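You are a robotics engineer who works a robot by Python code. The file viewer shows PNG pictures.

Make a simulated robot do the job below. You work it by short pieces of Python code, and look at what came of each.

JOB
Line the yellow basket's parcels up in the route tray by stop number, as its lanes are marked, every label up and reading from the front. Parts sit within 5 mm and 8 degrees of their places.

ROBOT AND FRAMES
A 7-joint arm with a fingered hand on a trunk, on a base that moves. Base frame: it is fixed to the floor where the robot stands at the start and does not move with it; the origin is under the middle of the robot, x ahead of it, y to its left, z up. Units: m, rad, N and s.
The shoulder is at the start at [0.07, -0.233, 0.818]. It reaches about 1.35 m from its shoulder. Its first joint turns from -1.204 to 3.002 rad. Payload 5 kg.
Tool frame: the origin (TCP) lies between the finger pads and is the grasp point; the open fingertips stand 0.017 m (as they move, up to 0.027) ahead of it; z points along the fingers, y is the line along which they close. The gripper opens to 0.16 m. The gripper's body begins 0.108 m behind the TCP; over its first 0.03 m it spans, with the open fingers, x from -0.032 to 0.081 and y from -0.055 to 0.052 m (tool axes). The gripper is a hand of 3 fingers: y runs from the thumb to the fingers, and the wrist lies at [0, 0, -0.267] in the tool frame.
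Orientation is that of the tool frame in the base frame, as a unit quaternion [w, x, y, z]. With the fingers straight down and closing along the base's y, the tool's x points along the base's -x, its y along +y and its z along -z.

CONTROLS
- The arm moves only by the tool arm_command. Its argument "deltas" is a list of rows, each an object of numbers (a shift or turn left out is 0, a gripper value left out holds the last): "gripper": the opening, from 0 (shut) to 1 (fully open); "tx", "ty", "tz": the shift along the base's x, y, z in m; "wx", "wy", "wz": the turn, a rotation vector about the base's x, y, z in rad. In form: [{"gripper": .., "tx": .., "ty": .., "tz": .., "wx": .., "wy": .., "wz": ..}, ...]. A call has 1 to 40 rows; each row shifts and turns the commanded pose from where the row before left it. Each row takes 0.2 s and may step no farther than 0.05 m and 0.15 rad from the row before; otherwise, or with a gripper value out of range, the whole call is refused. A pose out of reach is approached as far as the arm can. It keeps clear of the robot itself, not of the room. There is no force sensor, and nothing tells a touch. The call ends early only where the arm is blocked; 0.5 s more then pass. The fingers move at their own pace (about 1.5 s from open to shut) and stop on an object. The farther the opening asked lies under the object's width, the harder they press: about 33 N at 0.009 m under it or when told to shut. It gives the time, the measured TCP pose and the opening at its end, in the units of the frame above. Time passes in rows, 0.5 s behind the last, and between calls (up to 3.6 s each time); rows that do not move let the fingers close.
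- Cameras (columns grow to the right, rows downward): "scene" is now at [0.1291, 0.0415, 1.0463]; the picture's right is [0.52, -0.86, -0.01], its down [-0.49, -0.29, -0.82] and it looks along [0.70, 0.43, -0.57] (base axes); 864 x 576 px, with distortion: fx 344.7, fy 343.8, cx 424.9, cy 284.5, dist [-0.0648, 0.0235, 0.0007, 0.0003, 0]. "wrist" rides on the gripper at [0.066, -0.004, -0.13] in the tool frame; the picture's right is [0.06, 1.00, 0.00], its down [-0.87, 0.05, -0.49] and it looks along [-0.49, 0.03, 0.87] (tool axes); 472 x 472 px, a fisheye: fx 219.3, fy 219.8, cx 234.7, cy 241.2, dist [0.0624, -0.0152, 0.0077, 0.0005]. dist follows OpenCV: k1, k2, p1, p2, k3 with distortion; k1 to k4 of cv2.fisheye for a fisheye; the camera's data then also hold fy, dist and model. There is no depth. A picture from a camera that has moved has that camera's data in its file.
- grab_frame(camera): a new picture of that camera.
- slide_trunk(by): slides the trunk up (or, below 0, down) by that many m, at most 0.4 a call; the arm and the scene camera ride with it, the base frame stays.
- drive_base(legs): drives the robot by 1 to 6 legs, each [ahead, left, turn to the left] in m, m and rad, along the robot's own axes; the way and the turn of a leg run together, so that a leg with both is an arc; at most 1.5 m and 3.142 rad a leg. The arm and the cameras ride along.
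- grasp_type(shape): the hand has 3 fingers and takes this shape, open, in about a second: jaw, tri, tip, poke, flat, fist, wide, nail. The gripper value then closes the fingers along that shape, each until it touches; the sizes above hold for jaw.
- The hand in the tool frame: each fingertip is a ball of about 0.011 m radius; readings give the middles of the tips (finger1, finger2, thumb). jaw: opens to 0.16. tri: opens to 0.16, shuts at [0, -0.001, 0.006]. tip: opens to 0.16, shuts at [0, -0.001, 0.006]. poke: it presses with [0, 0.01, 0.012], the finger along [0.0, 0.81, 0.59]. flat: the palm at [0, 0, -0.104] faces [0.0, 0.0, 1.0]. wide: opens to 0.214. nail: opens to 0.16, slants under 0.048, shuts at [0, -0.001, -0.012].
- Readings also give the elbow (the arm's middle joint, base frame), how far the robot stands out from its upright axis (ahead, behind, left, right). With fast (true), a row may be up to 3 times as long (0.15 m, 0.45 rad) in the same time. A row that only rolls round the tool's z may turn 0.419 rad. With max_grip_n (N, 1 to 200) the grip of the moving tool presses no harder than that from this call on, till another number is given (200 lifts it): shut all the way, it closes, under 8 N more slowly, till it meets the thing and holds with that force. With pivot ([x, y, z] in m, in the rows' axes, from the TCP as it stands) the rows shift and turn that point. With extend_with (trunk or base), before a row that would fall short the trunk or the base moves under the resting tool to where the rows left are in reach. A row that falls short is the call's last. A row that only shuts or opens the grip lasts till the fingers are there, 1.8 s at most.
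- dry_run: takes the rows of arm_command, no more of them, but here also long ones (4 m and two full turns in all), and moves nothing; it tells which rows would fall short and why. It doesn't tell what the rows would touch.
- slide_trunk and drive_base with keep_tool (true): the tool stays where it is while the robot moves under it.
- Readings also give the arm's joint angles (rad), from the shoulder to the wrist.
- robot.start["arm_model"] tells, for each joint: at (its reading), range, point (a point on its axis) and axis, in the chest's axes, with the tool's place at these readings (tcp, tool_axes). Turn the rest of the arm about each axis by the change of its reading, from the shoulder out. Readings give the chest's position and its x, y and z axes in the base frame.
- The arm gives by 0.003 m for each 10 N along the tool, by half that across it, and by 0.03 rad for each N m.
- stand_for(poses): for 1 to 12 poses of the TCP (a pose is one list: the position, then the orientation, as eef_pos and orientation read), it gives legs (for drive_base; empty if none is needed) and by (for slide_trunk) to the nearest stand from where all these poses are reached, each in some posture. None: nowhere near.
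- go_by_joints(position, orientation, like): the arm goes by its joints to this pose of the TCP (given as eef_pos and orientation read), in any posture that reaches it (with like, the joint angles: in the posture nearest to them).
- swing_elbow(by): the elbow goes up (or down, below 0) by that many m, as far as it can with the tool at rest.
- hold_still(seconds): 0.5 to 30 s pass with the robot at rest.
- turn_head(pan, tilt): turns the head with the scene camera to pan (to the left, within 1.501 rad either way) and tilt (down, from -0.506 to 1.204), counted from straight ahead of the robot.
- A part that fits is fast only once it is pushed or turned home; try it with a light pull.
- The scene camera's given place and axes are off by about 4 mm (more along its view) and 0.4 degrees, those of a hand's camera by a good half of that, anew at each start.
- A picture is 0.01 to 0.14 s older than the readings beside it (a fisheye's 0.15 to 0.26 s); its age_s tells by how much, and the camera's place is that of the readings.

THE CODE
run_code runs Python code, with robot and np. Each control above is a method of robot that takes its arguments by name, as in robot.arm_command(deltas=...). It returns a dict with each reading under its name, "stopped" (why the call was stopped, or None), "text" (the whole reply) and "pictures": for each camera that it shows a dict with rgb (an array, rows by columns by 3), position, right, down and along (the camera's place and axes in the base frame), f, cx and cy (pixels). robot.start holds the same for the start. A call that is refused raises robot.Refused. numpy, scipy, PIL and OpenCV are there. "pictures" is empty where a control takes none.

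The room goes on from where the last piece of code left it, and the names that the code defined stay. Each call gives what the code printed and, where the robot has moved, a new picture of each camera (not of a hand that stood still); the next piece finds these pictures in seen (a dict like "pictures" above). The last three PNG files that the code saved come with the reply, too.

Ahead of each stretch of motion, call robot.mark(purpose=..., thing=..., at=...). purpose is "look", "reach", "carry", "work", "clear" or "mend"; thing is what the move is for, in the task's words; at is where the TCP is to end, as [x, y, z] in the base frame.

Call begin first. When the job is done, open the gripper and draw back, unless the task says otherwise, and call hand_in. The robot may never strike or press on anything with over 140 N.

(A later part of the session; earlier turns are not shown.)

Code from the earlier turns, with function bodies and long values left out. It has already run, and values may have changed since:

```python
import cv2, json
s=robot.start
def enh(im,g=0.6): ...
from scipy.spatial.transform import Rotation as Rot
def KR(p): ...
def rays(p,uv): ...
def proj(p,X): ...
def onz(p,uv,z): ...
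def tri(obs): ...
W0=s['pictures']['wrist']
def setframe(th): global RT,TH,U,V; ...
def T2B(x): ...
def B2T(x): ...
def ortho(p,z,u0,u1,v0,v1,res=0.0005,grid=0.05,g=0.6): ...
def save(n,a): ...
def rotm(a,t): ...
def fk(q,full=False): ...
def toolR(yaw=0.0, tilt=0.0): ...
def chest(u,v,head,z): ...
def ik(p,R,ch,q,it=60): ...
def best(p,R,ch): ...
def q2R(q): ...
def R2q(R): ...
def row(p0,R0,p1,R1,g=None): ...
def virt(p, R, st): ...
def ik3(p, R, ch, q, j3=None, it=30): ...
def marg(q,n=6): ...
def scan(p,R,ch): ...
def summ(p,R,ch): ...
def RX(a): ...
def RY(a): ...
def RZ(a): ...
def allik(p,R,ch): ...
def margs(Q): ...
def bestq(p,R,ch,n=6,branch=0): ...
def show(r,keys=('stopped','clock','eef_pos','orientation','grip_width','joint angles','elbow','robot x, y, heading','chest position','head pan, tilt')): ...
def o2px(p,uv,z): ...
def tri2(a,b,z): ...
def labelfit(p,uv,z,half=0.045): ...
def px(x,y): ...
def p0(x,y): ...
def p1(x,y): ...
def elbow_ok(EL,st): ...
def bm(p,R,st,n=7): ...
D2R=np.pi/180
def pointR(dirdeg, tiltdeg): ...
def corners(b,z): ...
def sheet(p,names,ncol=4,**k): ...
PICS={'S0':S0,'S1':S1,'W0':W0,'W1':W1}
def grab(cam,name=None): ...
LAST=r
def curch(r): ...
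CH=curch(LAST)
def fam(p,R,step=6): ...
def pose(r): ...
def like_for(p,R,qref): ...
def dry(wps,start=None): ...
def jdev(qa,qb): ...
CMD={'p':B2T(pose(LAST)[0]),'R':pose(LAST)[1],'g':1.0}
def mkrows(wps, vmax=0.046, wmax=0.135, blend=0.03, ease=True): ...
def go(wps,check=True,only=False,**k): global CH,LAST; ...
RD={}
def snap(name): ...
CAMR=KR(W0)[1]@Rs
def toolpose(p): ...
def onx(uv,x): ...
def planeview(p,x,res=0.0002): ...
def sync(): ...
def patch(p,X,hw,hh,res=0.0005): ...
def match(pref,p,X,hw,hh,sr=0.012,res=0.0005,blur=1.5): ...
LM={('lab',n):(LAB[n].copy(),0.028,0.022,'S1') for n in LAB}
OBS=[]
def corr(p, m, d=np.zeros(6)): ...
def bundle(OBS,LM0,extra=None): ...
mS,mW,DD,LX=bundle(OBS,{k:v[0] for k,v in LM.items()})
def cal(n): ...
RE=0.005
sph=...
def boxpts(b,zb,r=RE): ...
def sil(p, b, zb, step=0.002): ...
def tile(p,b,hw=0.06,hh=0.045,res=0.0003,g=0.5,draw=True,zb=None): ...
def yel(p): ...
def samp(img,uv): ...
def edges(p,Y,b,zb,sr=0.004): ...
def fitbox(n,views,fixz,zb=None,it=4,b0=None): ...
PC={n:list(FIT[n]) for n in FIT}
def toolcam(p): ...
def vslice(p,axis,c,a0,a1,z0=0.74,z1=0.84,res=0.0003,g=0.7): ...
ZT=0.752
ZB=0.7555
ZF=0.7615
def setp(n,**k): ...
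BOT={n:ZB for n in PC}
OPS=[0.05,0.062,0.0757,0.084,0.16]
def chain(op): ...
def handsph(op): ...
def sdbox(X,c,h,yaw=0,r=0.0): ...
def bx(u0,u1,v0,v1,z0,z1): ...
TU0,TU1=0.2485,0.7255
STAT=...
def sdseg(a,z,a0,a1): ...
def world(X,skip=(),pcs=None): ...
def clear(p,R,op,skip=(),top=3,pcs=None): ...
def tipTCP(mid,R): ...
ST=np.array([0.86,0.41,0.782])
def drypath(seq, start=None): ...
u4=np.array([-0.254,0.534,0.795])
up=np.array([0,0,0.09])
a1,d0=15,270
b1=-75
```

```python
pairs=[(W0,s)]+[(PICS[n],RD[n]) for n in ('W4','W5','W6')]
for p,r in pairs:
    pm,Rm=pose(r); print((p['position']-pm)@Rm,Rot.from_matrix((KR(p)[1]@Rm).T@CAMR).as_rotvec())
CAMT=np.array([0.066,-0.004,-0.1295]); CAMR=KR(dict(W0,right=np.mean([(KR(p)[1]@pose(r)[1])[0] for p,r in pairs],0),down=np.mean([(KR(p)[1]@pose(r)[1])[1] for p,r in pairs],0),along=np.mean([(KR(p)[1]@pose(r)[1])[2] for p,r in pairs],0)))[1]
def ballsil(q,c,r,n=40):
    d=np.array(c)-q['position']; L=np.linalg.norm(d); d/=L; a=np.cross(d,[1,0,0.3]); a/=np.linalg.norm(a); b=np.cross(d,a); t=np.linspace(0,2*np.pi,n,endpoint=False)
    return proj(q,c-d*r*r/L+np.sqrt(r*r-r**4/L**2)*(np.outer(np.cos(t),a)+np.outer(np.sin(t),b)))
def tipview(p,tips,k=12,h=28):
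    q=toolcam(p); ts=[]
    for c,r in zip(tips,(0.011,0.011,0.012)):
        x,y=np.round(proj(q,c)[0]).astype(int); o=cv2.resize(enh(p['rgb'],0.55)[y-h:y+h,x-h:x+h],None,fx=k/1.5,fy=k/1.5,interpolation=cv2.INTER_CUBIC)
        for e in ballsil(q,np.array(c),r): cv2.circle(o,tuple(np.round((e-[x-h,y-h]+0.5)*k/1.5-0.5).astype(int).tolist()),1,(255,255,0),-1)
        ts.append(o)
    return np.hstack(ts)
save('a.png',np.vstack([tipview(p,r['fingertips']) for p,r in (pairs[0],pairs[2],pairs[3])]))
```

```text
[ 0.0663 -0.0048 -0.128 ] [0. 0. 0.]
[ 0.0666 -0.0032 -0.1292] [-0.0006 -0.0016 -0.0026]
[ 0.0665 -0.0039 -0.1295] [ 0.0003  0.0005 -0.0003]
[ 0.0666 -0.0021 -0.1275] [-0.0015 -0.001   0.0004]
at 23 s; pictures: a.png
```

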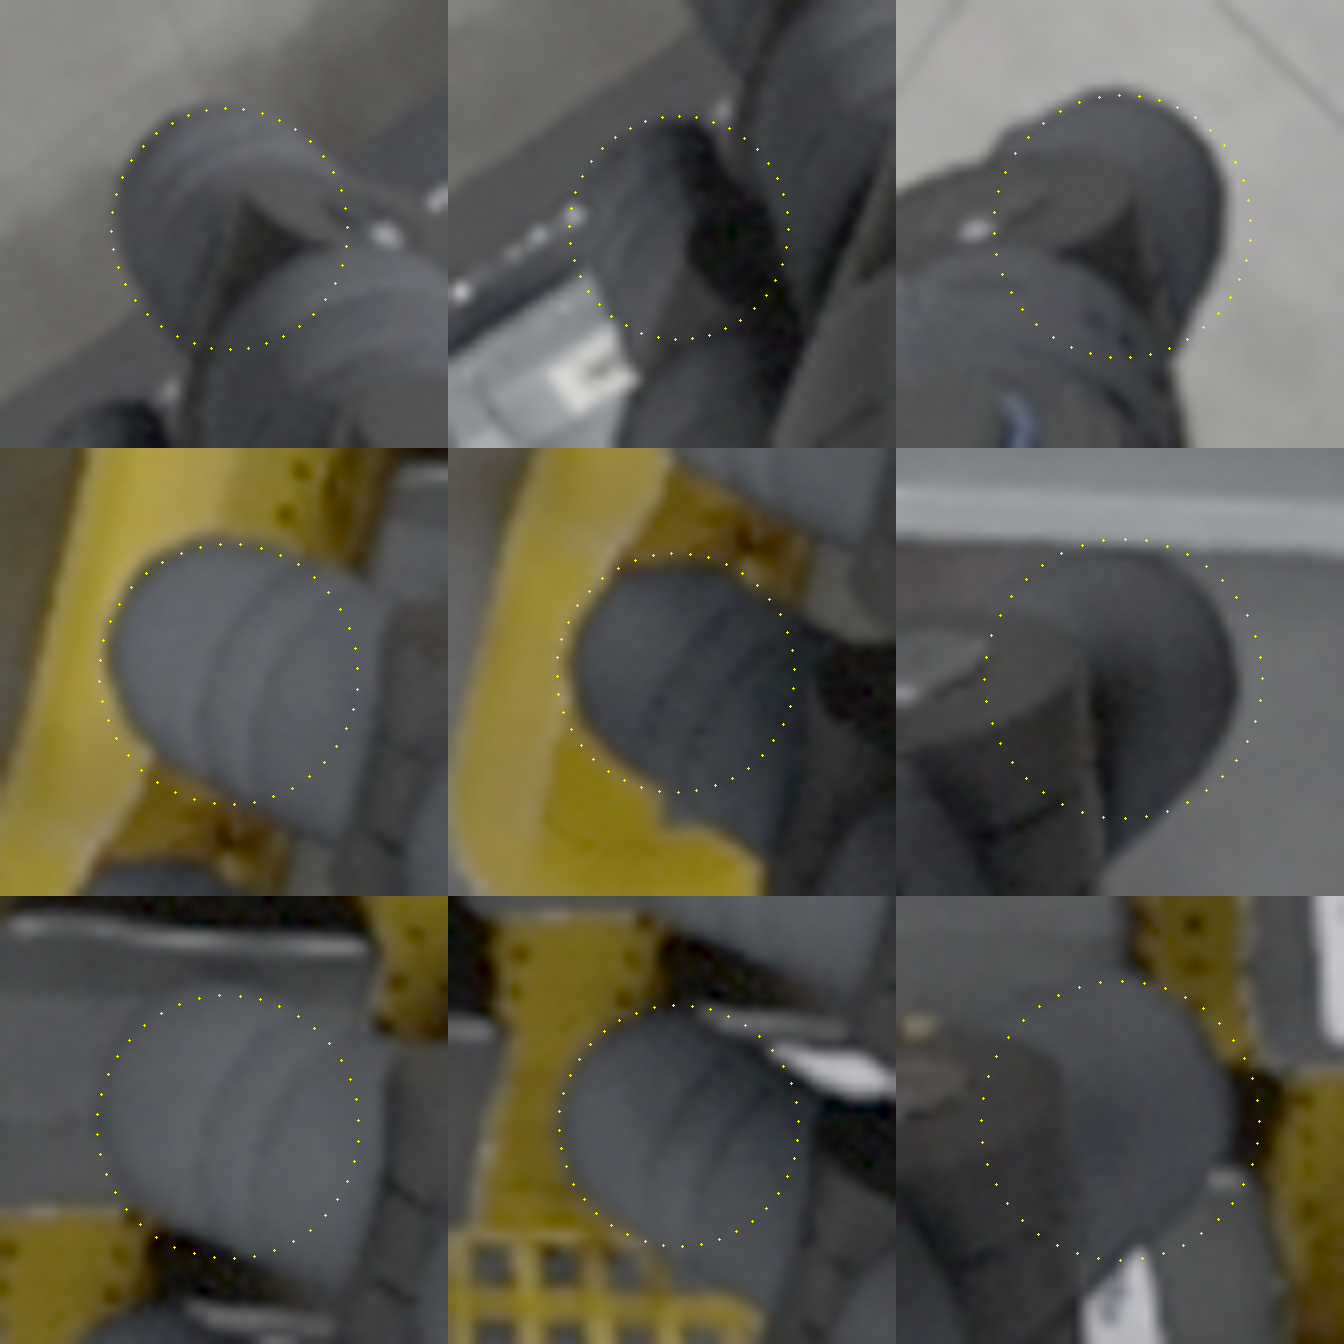

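```python
def mkrows(wps,vmax=0.046,wmax=0.135,ease=True):
    # wps: list of (p_table,R,grip_width or None[,step]); the grip value changes in steps of 3.5 mm or more
    P=[CMD['p']];Rs_=[CMD['R']];G=[CMD['g']];VM=[]
    for w in wps:
        P.append(np.array(w[0],float));Rs_.append(w[1]);G.append(G[-1] if w[2] is None else w[2]/0.16);VM.append(w[3] if len(w)>3 else vmax)
    rows=[];path=[];p0,R0,g0=P[0],Rs_[0],G[0]
    for i in range(len(wps)):
        rv=Rot.from_matrix(Rs_[i+1]@Rs_[i].T).as_rotvec()
        dur=max(np.linalg.norm(P[i+1]-P[i])/VM[i],np.linalg.norm(rv)/wmax,abs(G[i+1]-G[i])*0.16/0.022,0.01)
        e0=ease and i==0 and dur>2; e1=ease and i==len(wps)-1 and dur>2
        n=int(np.ceil(dur+0.45*e0+0.55*e1-1e-6)); v=np.ones(n)
        if e0: v[0]=0.55
        if e1: v[-1]=0.45
        for t in np.cumsum(v)/v.sum():
            p1=P[i]+(P[i+1]-P[i])*t; R1=Rot.from_rotvec(rv*t).as_matrix()@Rs_[i]; g=G[i]+(G[i+1]-G[i])*t
            if t>0.9999: g0=G[i+1]
            elif abs(g-g0)*0.16>=0.0035 and abs(G[i+1]-g)*0.16>=0.0035: g0=g
            g0=float(np.clip(g0,0,1)); rows.append(row(T2B(p0),R0,T2B(p1),R1,g0)); path.append((p1,R1,g0)); p0,R0=p1,R1
    return rows,path
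NW=[7]
def look(resync=True):
    n='W%d'%NW[0]; NW[0]+=1; p=snap(n); t,R=toolpose(p)
    print(n,'tcp by camera',t.round(4),'off mm',((t-CMD['p'])*1000).round(1),'deg',(B2T(Rot.from_matrix(R@CMD['R'].T).as_rotvec())/D2R).round(2))
    if resync: CMD['p']=t; CMD['R']=R
    return n
def pathclear(wps,skip=(),**k):
    rows,path=mkrows(wps,**k); worst={}
    prev=(CMD['p'],CMD['R'],CMD['g'])
    for i,(p,R,g) in enumerate(path):
        for pp in ((prev[0]+p)/2,p):
            Rr=R if pp is p else Rot.from_matrix(np.array([prev[1],R])).mean().as_matrix()
            for d,kk,tag in clear(pp,Rr,max(g*0.16,0.05),skip,top=4):
                if kk not in worst or d<worst[kk][0]: worst[kk]=(d,tag,i)
        prev=(p,R,g)
    return sorted([(v[0],k_,v[1],v[2]) for k_,v in worst.items()],key=lambda a:a[0])[:4],len(rows)
CMD['p'],CMD['R']=toolpose(PICS['W6'])
def big(n,g=0.6,k=2.5): return cv2.resize(enh(PICS[n]['rgb'],g),None,fx=k,fy=k,interpolation=cv2.INTER_CUBIC)
b=PC['U4']; Rp=pointR(270+b[2],15); pg=tipTCP([b[0],b[1]+0.0035,b[5]-0.0095],Rp)
w=[((-0.17,0.545,0.885),pointR(271,8),None),(pg+[0,0,0.05],Rp,0.068)]
print(pathclear(w))
robot.mark(purpose='reach',thing='tall label-down parcel at the left of the yellow basket',at=T2B(pg).round(3).tolist())
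go(w); n=look()
save('a.png',sheet(cal(n),['U4','U1',11,7,30,'U5',14,51],hw=0.06)); save('b.png',big(n))
```

```text
([(23.5, 'hanL', 'f20', 7), (29.3, 'U4', 'f20', 7), (31.8, 'rimL', 'f20', 7), (34.9, 'wall', 'f20', 7)], 8)
t 25.3 rows 8 at [-0.2529  0.5402  0.8489] err mm [1.2 1.2 1.8] deg [-0.1  0.1 -0. ] grip 0.0674 q [ 1.26  0.13 -1.84  1.54 -1.25 -0.04  1.56] elbow [0.15 0.64 1.34] 
W7 tcp by camera [-0.2532  0.5389  0.849 ] off mm [ 0.9 -0.1  1.9] deg [-0.09  0.23 -0.08]
at 25 s; pictures: scene, wrist, a.png, b.png
```

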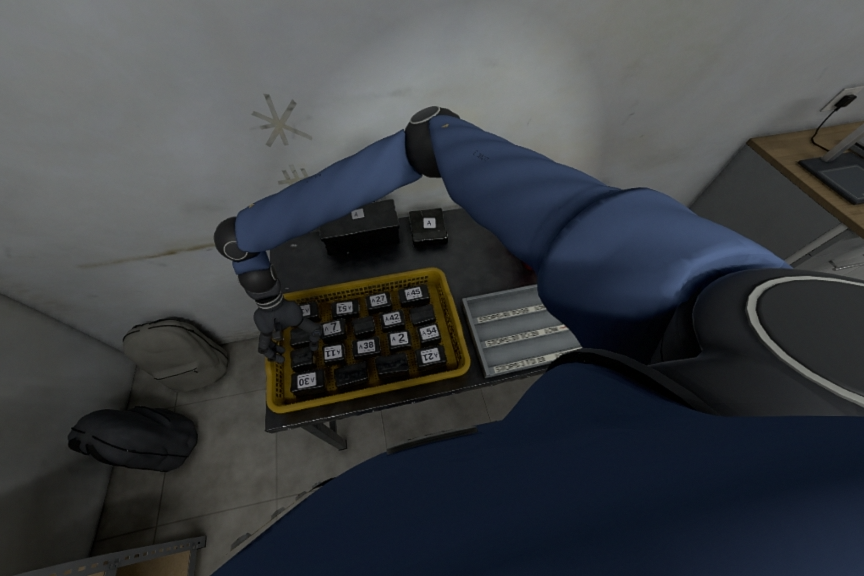

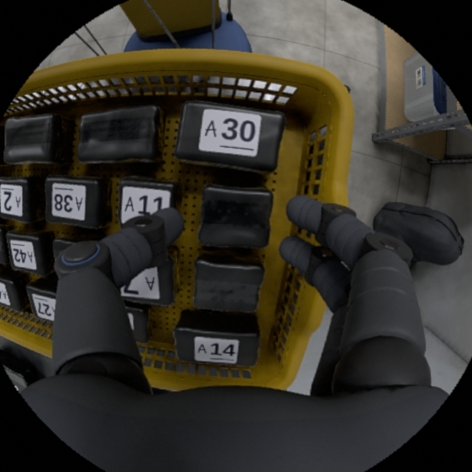

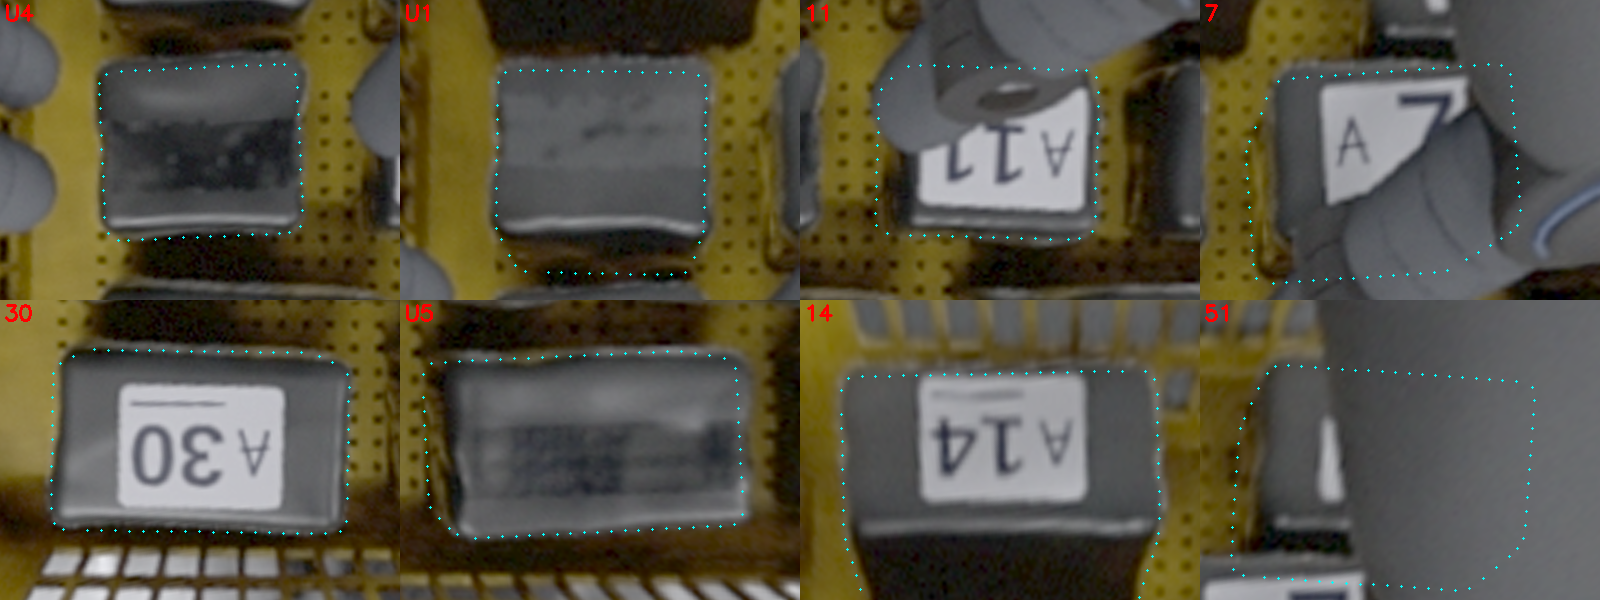

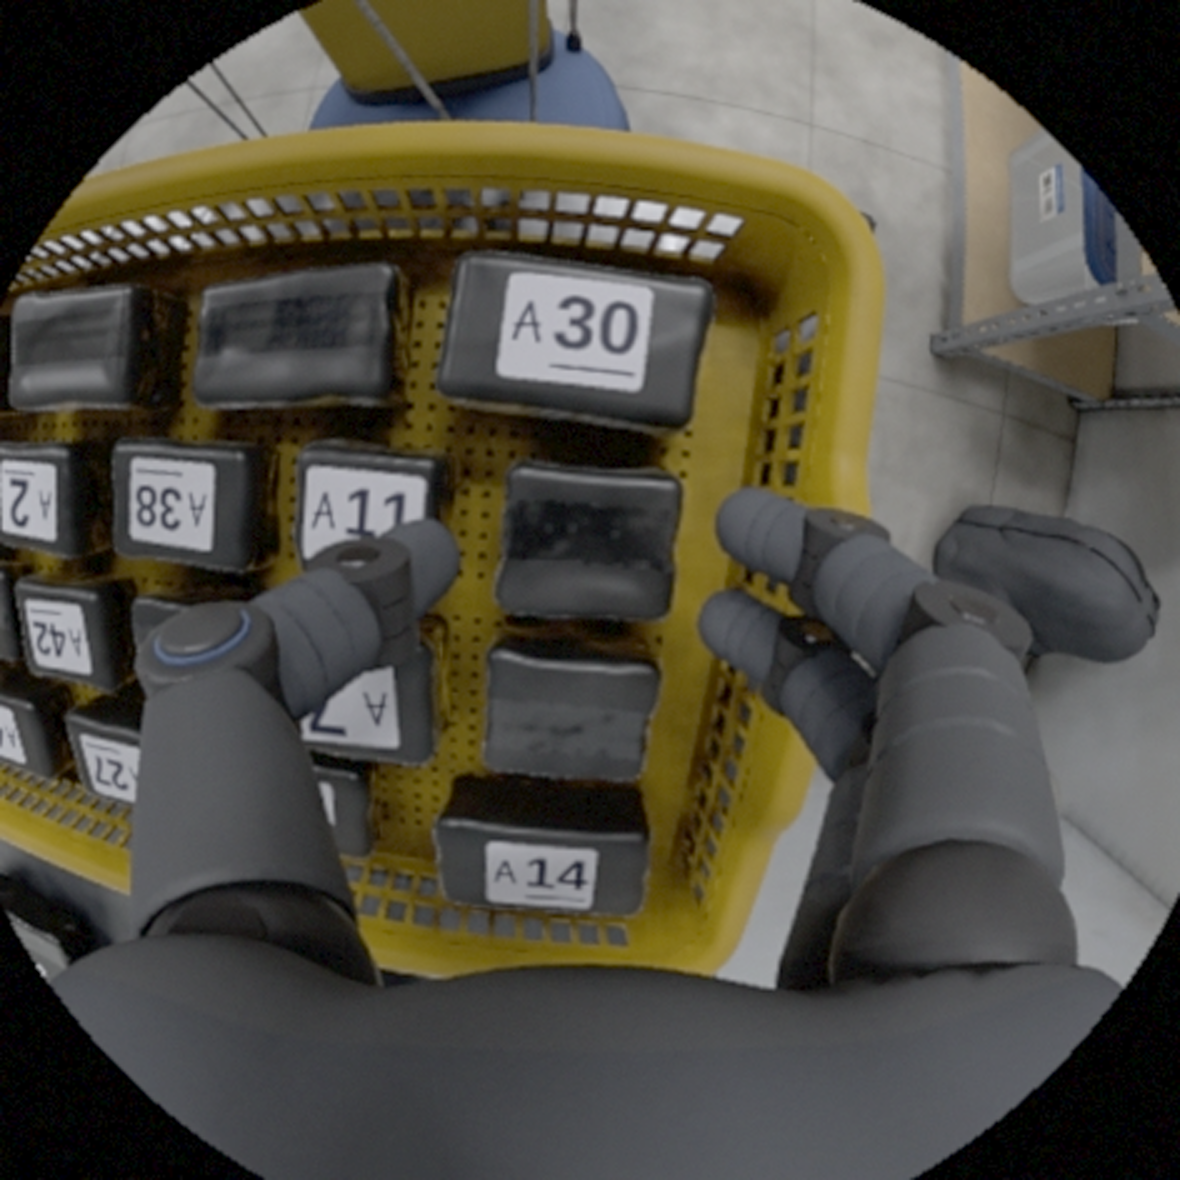

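```python
def addobs(nm,keys=None,thr=0.9,verbose=True):
    p=PICS[nm]; line=''
    for k,(X,hw,hh,ref) in LM.items():
        if keys is not None and k not in keys: continue
        if k in GONE: continue
        uv0=proj(p,T2B(X))[0]
        if not(12<uv0[0]<460 and 10<uv0[1]<380) or np.hypot(*(uv0-[235,241]))>240: continue
        uv,c=match(PICS[ref],p,X,hw,hh)
        if c>thr:
            OBS.append((nm,k,uv)); e=B2T(onz(cal(nm),uv,LX[k][2])[0])-LX[k]; line+=' %s %.2f %s;'%(k,c,(e[:2]*1000).round(1))
    if verbose: print(nm,line)
GONE=set()
addobs('W7')
setp('U4',u=-0.2535,v=0.5353,L=0.063,D=0.053); setp('U1',u=-0.2532,v=0.606,L=0.066,D=0.053)
b=PC['U4']; pg=tipTCP([b[0],b[1]+0.0035,b[5]-0.0095],Rp)
w=[(pg,Rp,None,0.02)]; print(pathclear(w))
def grip(width,n=20,hold=2):
    global LAST
    g=width/0.16
    r=robot.arm_command(deltas=[{'gripper':float(g)}]+[{}]*0,max_grip_n=n); LAST=r; CMD['g']=g
    T=np.array(r['fingertips']); print('t',r['clock'],'grip',r['grip_width'],'tips',T.round(4).tolist(),r['stopped'] or '')
    return r
go(w); r=grip(0.054); n=look(False)
save('b.png',big(n))
```

```text
W7  ('lab', 14) 0.94 [0.6 3.1]; ('lab', 42) 0.98 [1.3 0.6]; ('lab', 38) 0.98 [1.1 0.8]; ('lab', 2) 0.98 [0.9 0.4]; ('lab', 30) 0.95 [-0.1  0.7];
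([(-0.8, 11, 'th0', 3), (2.1, 'U4', 'f20', 2), (3.5, 'wall', 'f21', 3), (4.7, 'rimL', 'f21', 3)], 4)
t 26.8 rows 4 at [-0.2534  0.5406  0.7959] err mm [ 0.1  0.3 -1.2] deg [-0.1  0.1 -0. ] grip 0.0676 q [ 1.22  0.11 -1.88  1.45 -1.2  -0.06  1.5 ] elbow [0.14 0.63 1.31] 
t 27.8 grip 0.0592 tips [[0.0151, 0.0404, 0.0059], [-0.0156, 0.0409, 0.0059], [0.0007, -0.0399, 0.0049]] 
W8 tcp by camera [-0.2548  0.5392  0.7967] off mm [-1.3 -1.1 -0.4] deg [ 0.02  0.24 -0.07]
at 28 s; pictures: scene, wrist, b.png
```

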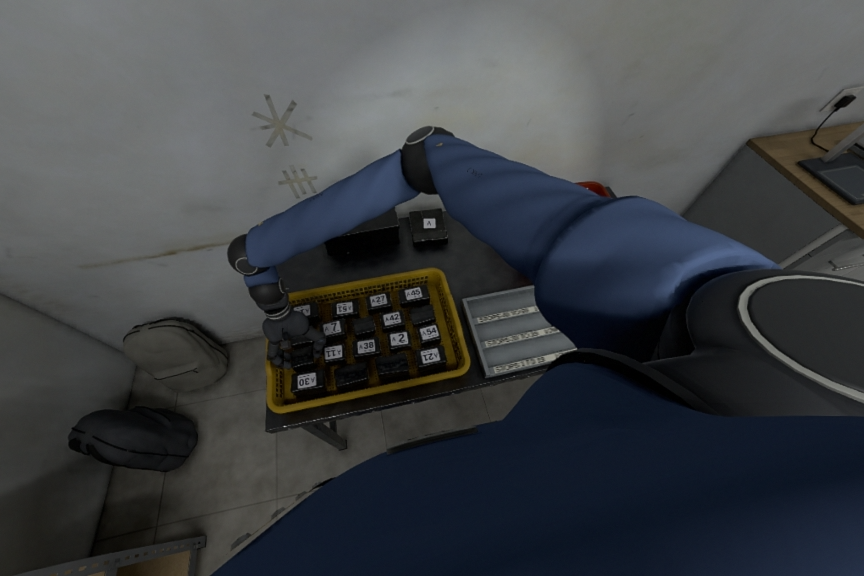

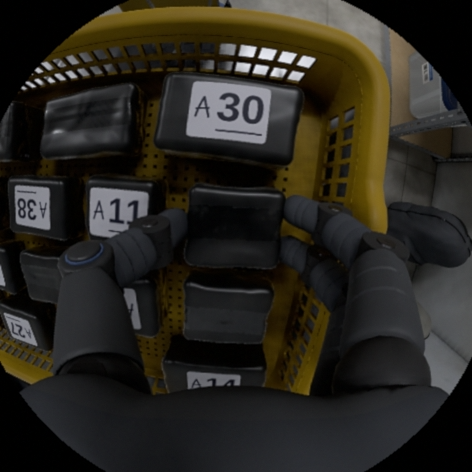

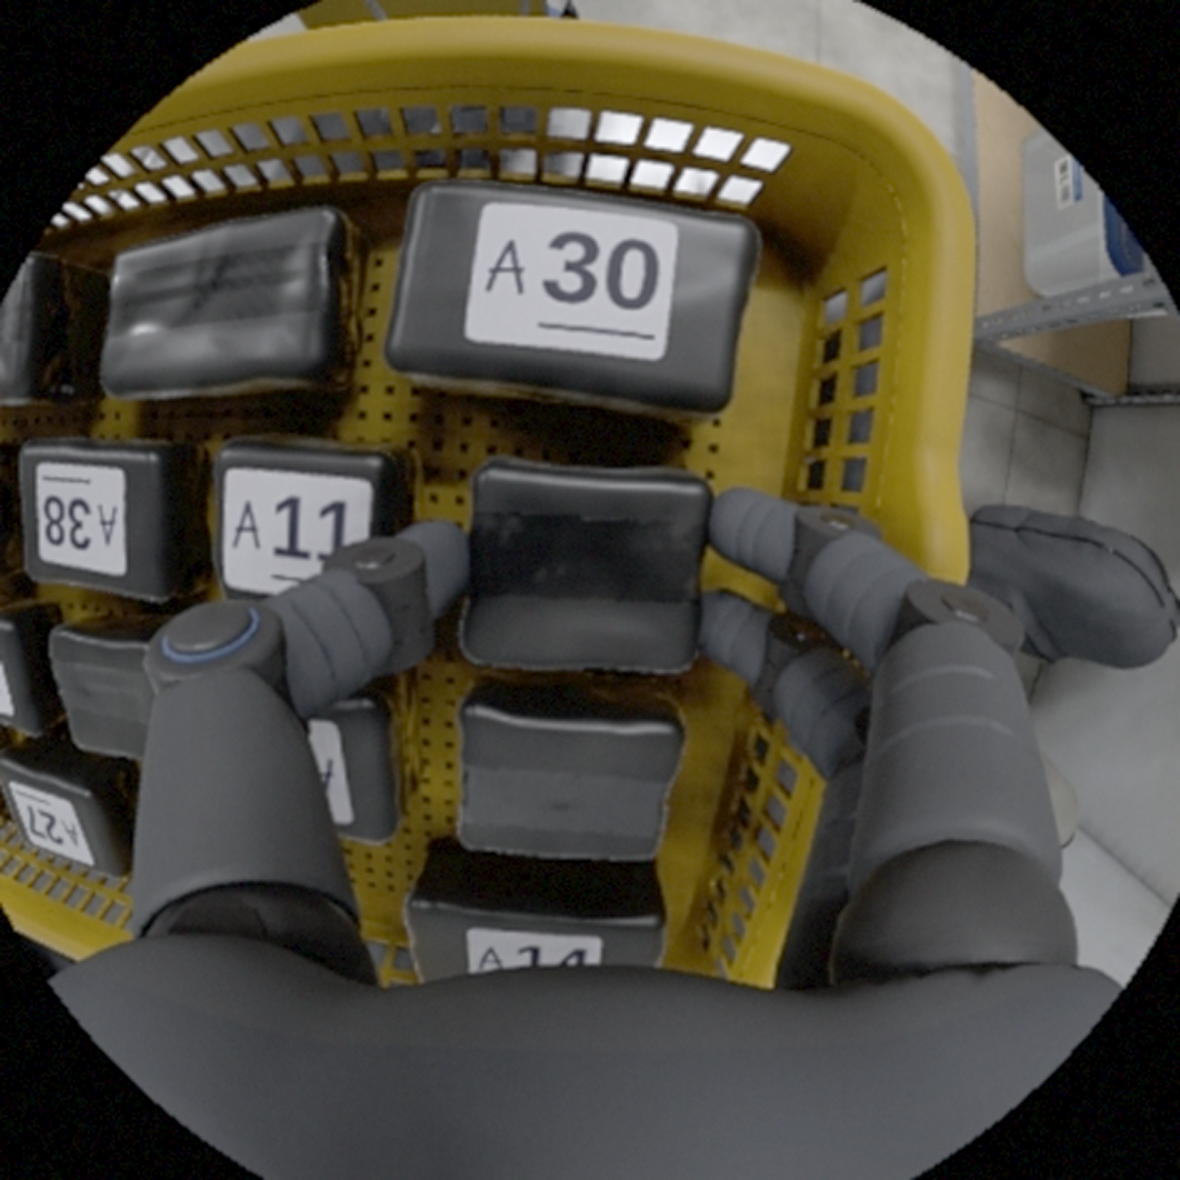

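```python
HELD={}
def hold(n,c,Rb,dims,tcp=None):
    t,R=tcp or (CMD['p'],CMD['R']); Rt=RT.T@R
    HELD.clear(); HELD.update(n=n,c=(np.array(c)-t)@Rt,R=Rt.T@Rb,dims=np.array(dims))
    print('held',n,'centre in tool mm',(HELD['c']*1000).round(1),'dims',HELD['dims'])
def holdPC(n,tcp=None):
    b=PC.pop(n); zb=BOT.get(n,ZF); GONE.add(('lab',n))
    hold(n,[b[0],b[1],(b[5]+zb)/2],rotm([0,0,1],b[2]*D2R),[b[3],b[4],b[5]-zb],tcp)
def heldpose(p,R):
    Rt=RT.T@R; return np.array(p)+Rt@HELD['c'],Rt@HELD['R']
def tcpfor(c,R): return np.array(c)-RT.T@R@HELD['c']
GR=np.array([[a,b,c] for a in np.linspace(-1,1,7) for b in np.linspace(-1,1,5) for c in np.linspace(-1,1,4) if max(abs(a),abs(b),abs(c))>0.99])
def clear(p,R,op,skip=(),top=3,pcs=None,held=True):
    P,r,tag=handsph(op); X=np.array(p)+B2T(P@R.T)
    if HELD and held:
        c,Rb=heldpose(p,R); X=np.r_[X,c+(GR*(HELD['dims']/2-0.003))@Rb.T]; r=np.r_[r,np.full(len(GR),0.003)]; tag=tag+['held']*len(GR)
    o=world(X,skip,pcs); res=[]
    for k,d in o.items():
        d=d-r; i=np.argmin(d); res.append((round(float(d[i])*1000,1),k,tag[i]))
    res.sort(key=lambda a:a[0]); return res[:top]
setp('U4',L=0.061); t,R=toolpose(PICS['W8']); holdPC('U4',(t,R)); CMD['p'],CMD['R']=t,R
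SD=315; SC=np.array([0.868,0.412])
Rs1=pointR(SD,-75); ps1=tcpfor([SC[0],SC[1],ZT+HELD['dims'][1]/2],Rs1); print(ps1,heldpose(ps1,Rs1)[1].round(3),clear(ps1,Rs1,0.06,held=False))
p0=CMD['p']
w=[(p0+[0,0,0.06],CMD['R'],None,0.03),(p0+[0.05,0,0.09],pointR(274,10),None),((0.3,0.5,0.89),pointR(292,-22),None),((0.74,0.44,0.87),pointR(312,-64),None),(ps1+[-0.01,0,0.05],Rs1,None),(ps1+[0,0,0.012],Rs1,None,0.025)]
print(pathclear(w))
robot.mark(purpose='carry',thing='label-down parcel, onto its side on the table',at=T2B(ps1).round(3).tolist())
go(w); n=look(); print(LAST['fingertips'])
save('b.png',big(n))
```

```text
held U4 centre in tool mm [-1.  -1.2 18.8] dims [0.061  0.053  0.0455]
[0.8801 0.3981 0.7824] [[ 0.71  -0.001  0.704]
 [ 0.704 -0.    -0.71 ]
 [ 0.001  1.     0.001]] [(3.4, 'table', 'f10'), (96.3, 'endR', 'f20'), (101.5, 'trayfloor', 'f20')]
([(10.3, 'hanL', 'f21', 0), (10.8, 'rimL', 'f21', 0), (12.0, 'table', 'held', 31), (12.1, 'wall', 'f21', 0)], 32)
t 38.7 rows 32 at [0.8854 0.397  0.79  ] err mm [ 5.3 -1.1 -4.4] deg [ 0.4  0.1 -0.5] grip 0.0583 q [-0.26  0.9  -0.27  0.17  0.48  1.83 -0.39] elbow [0.65 0.15 1.16] 
W9 tcp by camera [0.8849 0.3964 0.7903] off mm [ 4.7 -1.7 -4.1] deg [ 0.36  0.08 -0.56]
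[[0.0157, 0.0406, 0.0062], [-0.0147, 0.0406, 0.0057], [0.0001, -0.0407, 0.0056]]
at 39 s; pictures: scene, wrist, b.png
```

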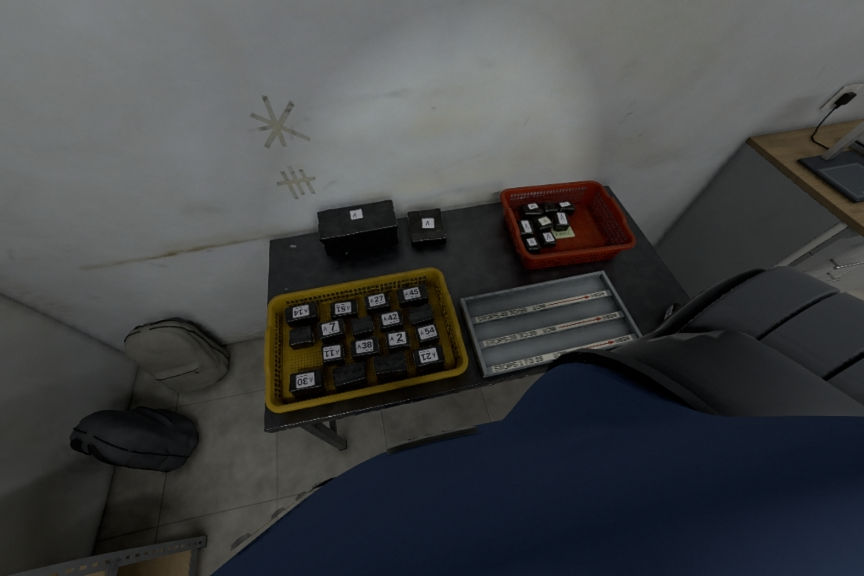

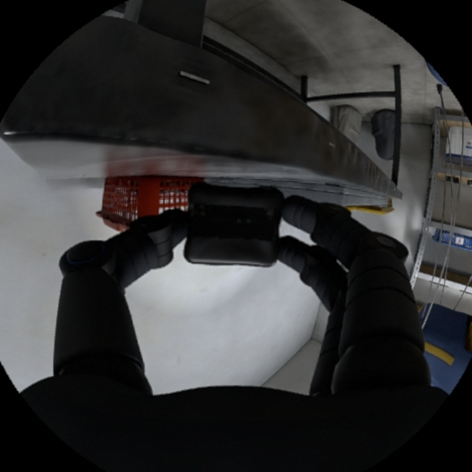

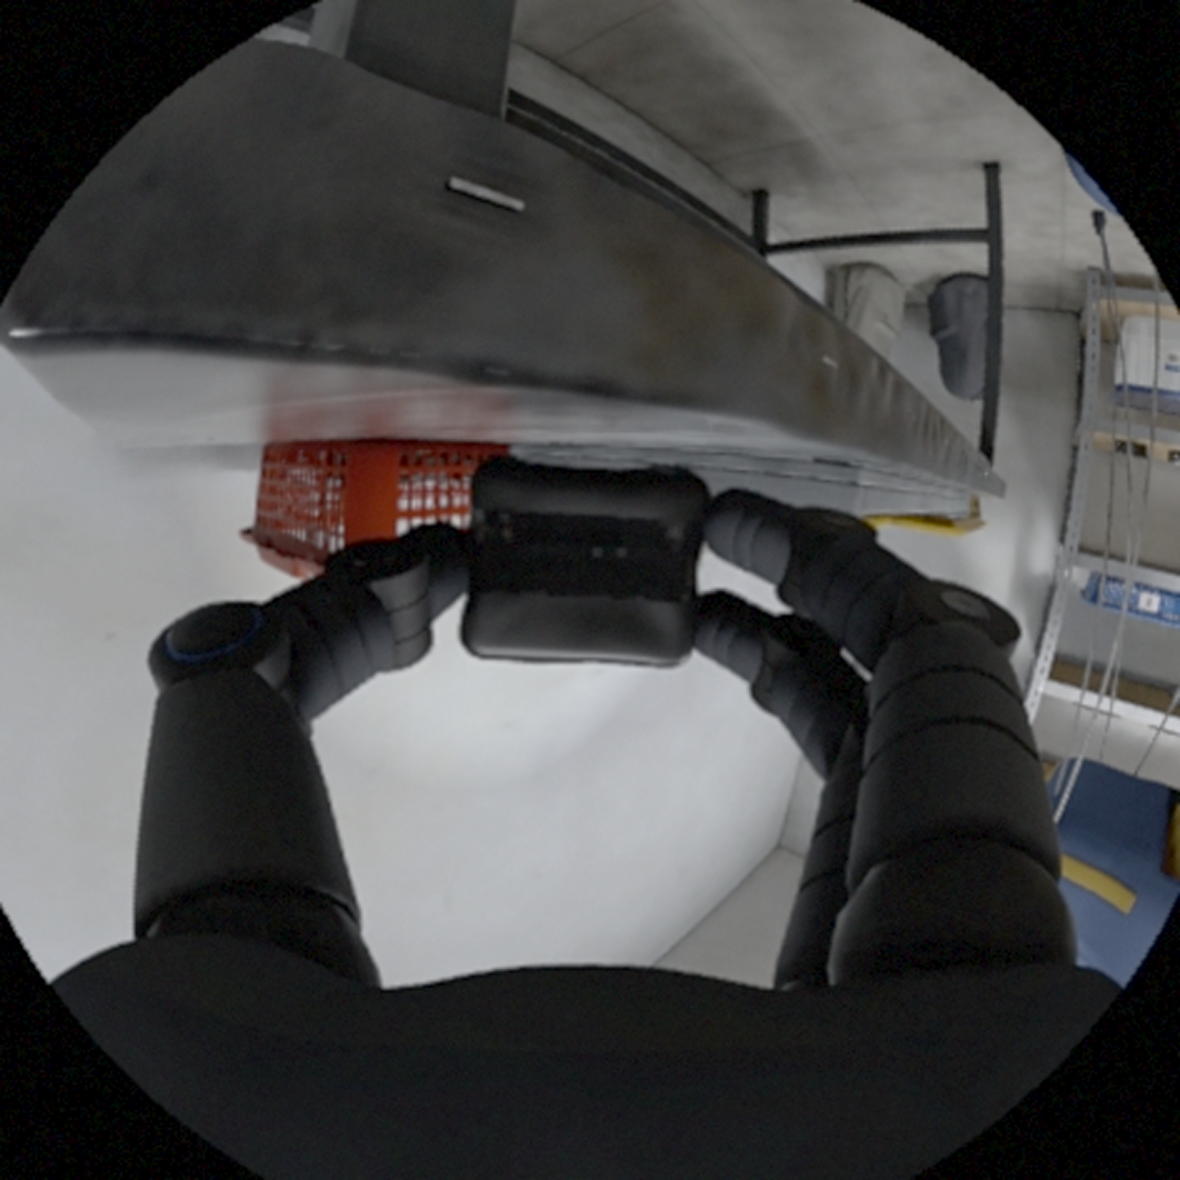

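```python
q=cal('W9'); print(B2T(q['position']),LAST['chest position'],LAST['trunk travel left (down, up)'])
def onv(p,uv,v):
    d=B2T(rays(p,uv)); c=B2T(p['position']); t=(v-c[1])/d[:,1]; return c+d*t[:,None]
E=(np.array([(30,333),(200,340),(400,355),(500,371),(700,410),(850,448)])+0.5)/2.5-0.5
print(onv(q,E,0.360))
print(B2T(onz(q,(np.array([(270,442),(400,441),(505,445)])+0.5)/2.5-0.5,0.752)))
def drawheld(n,k=2.5,o=None):
    p=PICS[n]; t,R=toolpose(p); c,Rb=heldpose(t,R); o=big(n,0.5,k) if o is None else o; q=cal(n)
    P=c+((np.array([[a,b,e] for a in(-1,1) for b in(-1,1) for e in(-1,1)])*(HELD['dims']/2-RE))[:,None]+RE*sph[None]).reshape(-1,3)@Rb.T
    h=cv2.convexHull((((proj(q,T2B(P))+0.5)*k-0.5)*16).astype(np.int32)); cv2.polylines(o,[h],True,(0,255,255),1,cv2.LINE_AA,4); return o
o=drawheld('W9',5)
for z,col in((0.748,(255,0,0)),(0.752,(0,255,0))):
    for e in proj(q,T2B([[u,0.36,z] for u in np.arange(0.6,0.995,0.005)])): cv2.circle(o,tuple(((e+0.5)*5).astype(int).tolist()),2,col,-1)
save('a.png',o[550:1450,300:2000])
```

```text
[0.9866 0.2988 0.7594] [0.0081, -0.0057, 1.5194] [-0.908, 0.032]
[[0.9967 0.36   0.7471]
 [0.98   0.36   0.7477]
 [0.9572 0.36   0.7476]
 [0.9425 0.36   0.7478]
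 [0.8947 0.36   0.7476]
 [0.8018 0.36   0.7464]]
[[0.9074 0.6373 0.752 ]
 [0.8463 0.5859 0.752 ]
 [0.7828 0.5721 0.752 ]]
at 39 s; pictures: a.png
```

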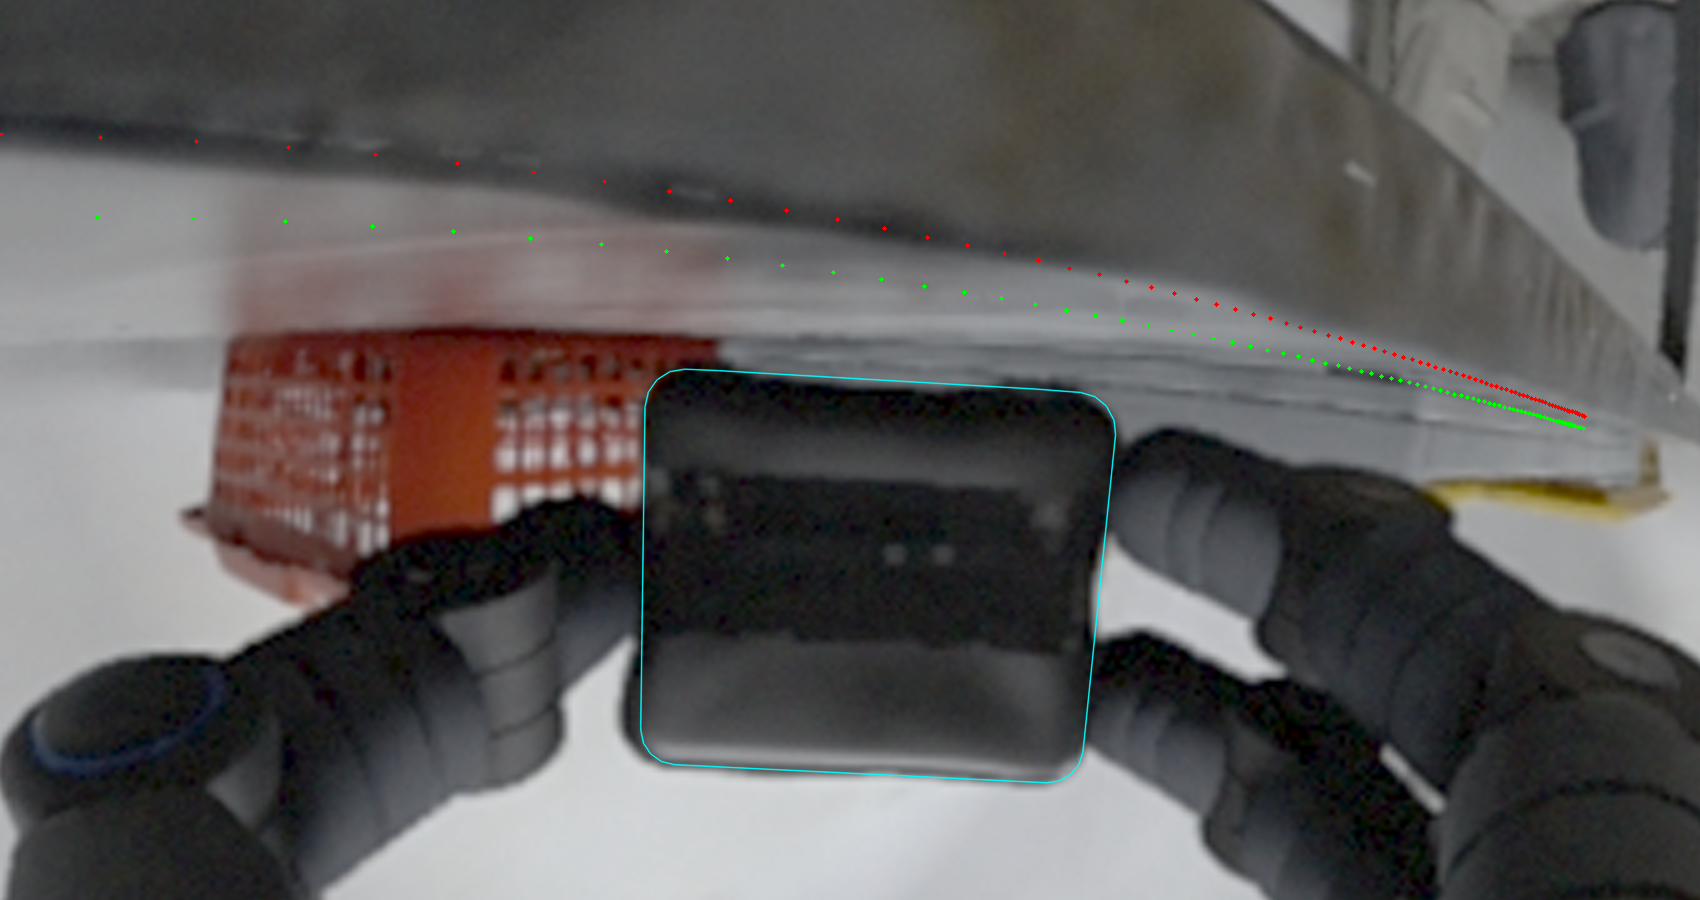

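```python
ZT=0.750; STAT['table']=bx(-0.36,0.995,0.358,1.04,0.70,ZT)
def letgo_side():
    c,Rb=heldpose(CMD['p'],CMD['R']); n=HELD['n']; L,D,H=HELD['dims']
    PC[n]=[c[0],c[1],SD-270,L,H,ZT+D]; BOT[n]=ZT; DIM[n]=(L,D,H); HELD.clear(); return n
DIM={}
c,Rb=heldpose(CMD['p'],CMD['R']); pd=tcpfor([c[0]-0.002,c[1]+0.002,ZT+HELD['dims'][1]/2-0.0005],Rs1)
go([(pd,Rs1,None,0.006)],ease=False); n=letgo_side()
def swingpath(n,t0,a2,depth,op,zmid=0.0305):
    b=PC[n]; d=np.array([np.cos(SD*D2R),np.sin(SD*D2R),0]); m0=CMD['p']+0.0058*B2T(CMD['R'][:,2])
    m1=np.array([b[0],b[1],ZT+zmid])-d*(b[4]/2-depth); w=[]
    for f in (0.25,0.5,0.75,1):
        R=pointR(SD,t0+(a2-t0)*f); w.append((tipTCP(m0+(m1-m0)*f+[0,0,0.006*np.sin(np.pi*f)],R),R,op))
    return w
robot.mark(purpose='reach',thing='parcel on its side, from the label side',at=T2B(pd).round(3).tolist())
r=grip(0.082); w=swingpath('U4',-75,68,0.014,0.082); print(pathclear(w,ease=False))
go(w,ease=False); n=look()
save('b.png',big(n))
```

```text
t 39.5 rows 2 at [0.8852 0.4016 0.7794] err mm [ 2.1  3.1 -0.5] deg [0.2 0.1 0.2] grip 0.0585 q [-0.22  0.92 -0.38  0.15  0.2   1.82 -0.67] elbow [0.65 0.16 1.17] 
t 40.7 grip 0.0813 tips [[0.0149, 0.0502, 0.0058], [-0.0144, 0.0507, 0.0065], [-0.0002, -0.0527, 0.0051]] 
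([(-2.2, 'red', 'wrist', 19), (3.6, 'table', 'f10', 0), (9.1, 'U4', 'th0', 0), (9.7, 'endR', 'palm', 19)], 20)
t 47.1 rows 20 at [0.8594 0.4261 0.7848] err mm [-1.5  3.7  2.1] deg [-0.4 -0.1  0.1] grip 0.0816 q [ 1.02  0.94 -2.36  0.99 -1.47 -0.1  -0.29] elbow [0.58 0.48 1.31] 
W10 tcp by camera [0.8564 0.4256 0.7853] off mm [-4.5  3.2  2.7] deg [-0.45 -0.08 -0.19]
at 47 s; pictures: scene, wrist, b.png
```

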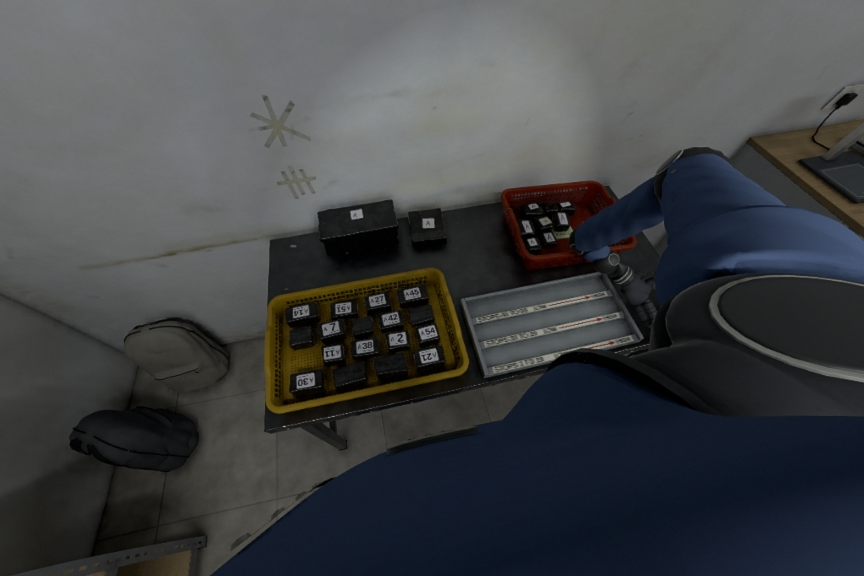

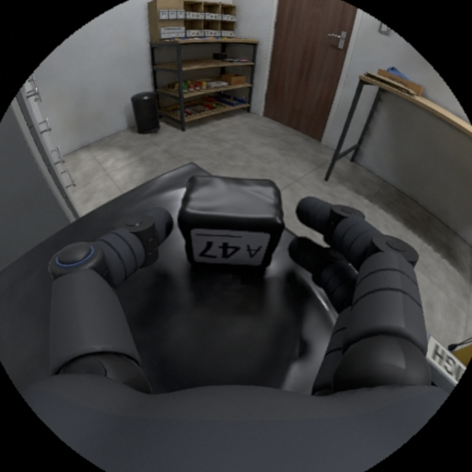

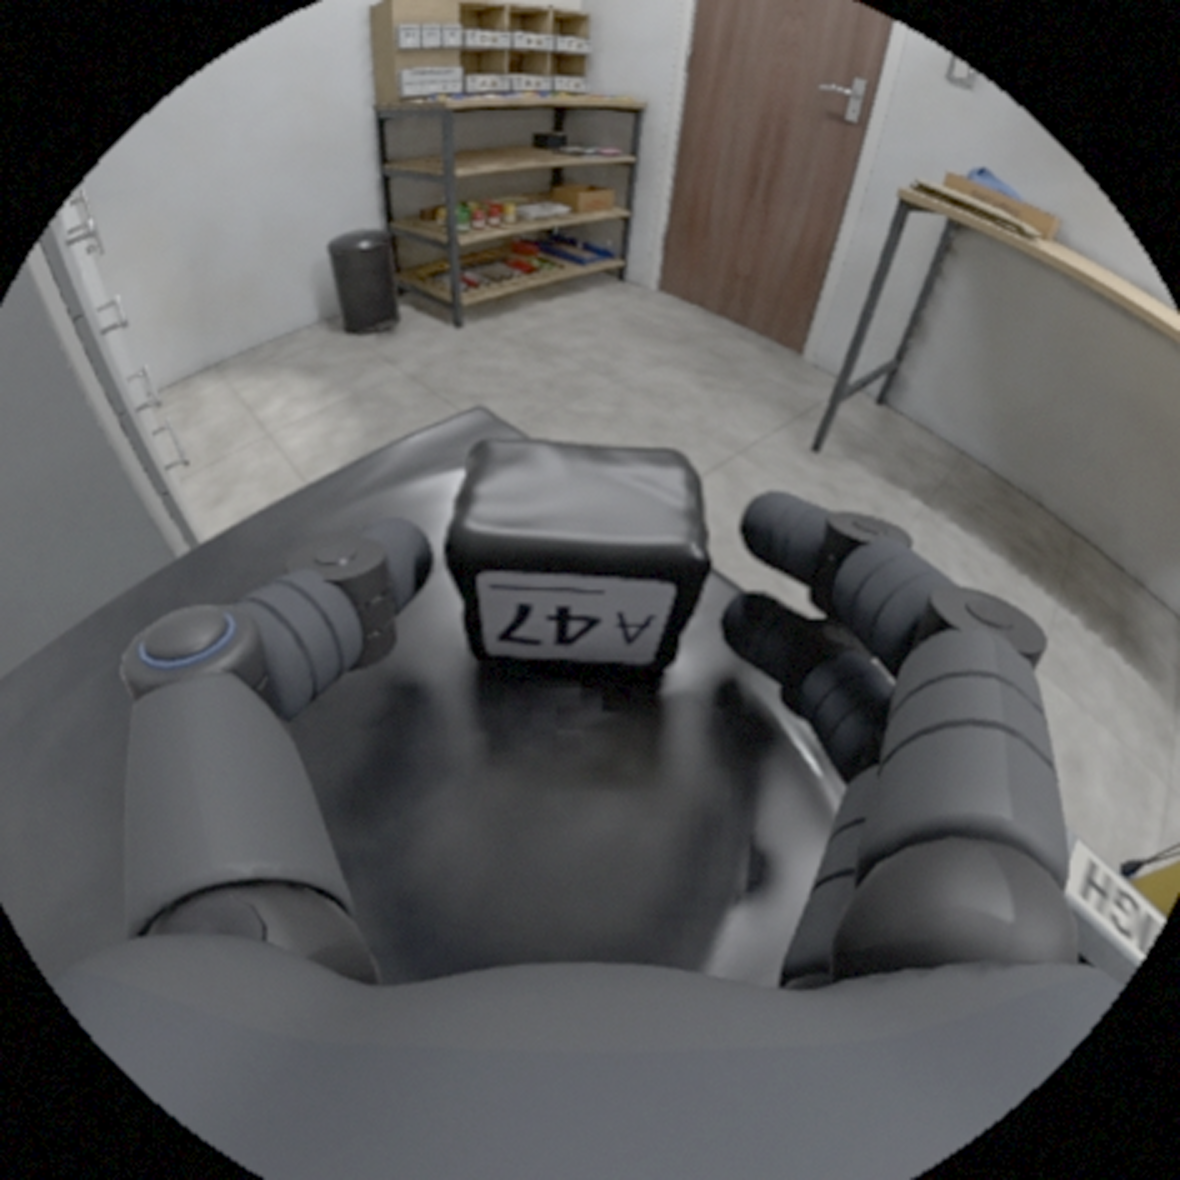

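```python
t_,R_,pts,axs=fk(np.array(LAST['joint angles']),True); print(B2T(pts@CH[1].T+CH[0]).round(3))
def drawpc(n,names,k=5,o=None,g=0.55):
    o=big(n,g,k) if o is None else o; q=cal(n)
    for m in names:
        P=boxpts(PC[m],BOT.get(m,ZF)); h=cv2.convexHull((((proj(q,T2B(P))+0.5)*k-0.5)*16).astype(np.int32)); cv2.polylines(o,[h],True,(0,255,255),1,cv2.LINE_AA,4)
    return o
def labelside(n,m,res=0.0002,hw=0.055):
    # the label face of the parcel that stands on its side, rectified; columns along tool +y, rows downward
    b=PC[m]; d=np.array([np.cos(SD*D2R),np.sin(SD*D2R),0]); y=B2T(pointR(SD,0)[:,1]); c=np.array([b[0],b[1],(b[5]+ZT)/2])-d*b[4]/2
    aa,zz=np.meshgrid(np.arange(-hw,hw,res),np.arange(0.04,-0.04,-res)); X=c+aa.ravel()[:,None]*y+zz.ravel()[:,None]*[0,0,1]
    mm=proj(cal(n),T2B(X)).astype(np.float32).reshape(aa.shape+(2,)); o=np.ascontiguousarray(cv2.remap(enh(PICS[n]['rgb'],0.55),mm[...,0],mm[...,1],cv2.INTER_CUBIC))
    cx,cy=int(hw/res),int(0.04/res)
    for w_,h_,col in((0.0245,0.0187,(255,255,0)),(b[3]/2,(b[5]-ZT)/2,(0,255,255))): cv2.rectangle(o,(cx-int(w_/res),cy-int(h_/res)),(cx+int(w_/res),cy+int(h_/res)),col,1)
    return o
save('a.png',drawpc('W10',['U4'])[750:1550,600:1800]); save('b.png',cv2.resize(labelside('W10','U4'),None,fx=2,fy=2))
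S7=grab('scene','S7')
save('c.png',np.hstack([np.vstack([ortho(cal(n),z,0.42,0.95,0.6,0.8,res=0.0008) for n in('S0','S2','W2','S7')]) for z in (0.85,0.87)]))
```

```text
[[0.134 0.101 1.519]
 [0.22  0.119 1.519]
 [0.336 0.229 1.466]
 [0.59  0.488 1.31 ]
 [0.627 0.669 0.926]
 [0.682 0.602 0.889]
 [0.718 0.566 0.869]]
at 47 s; pictures: a.png, b.png, c.png
```

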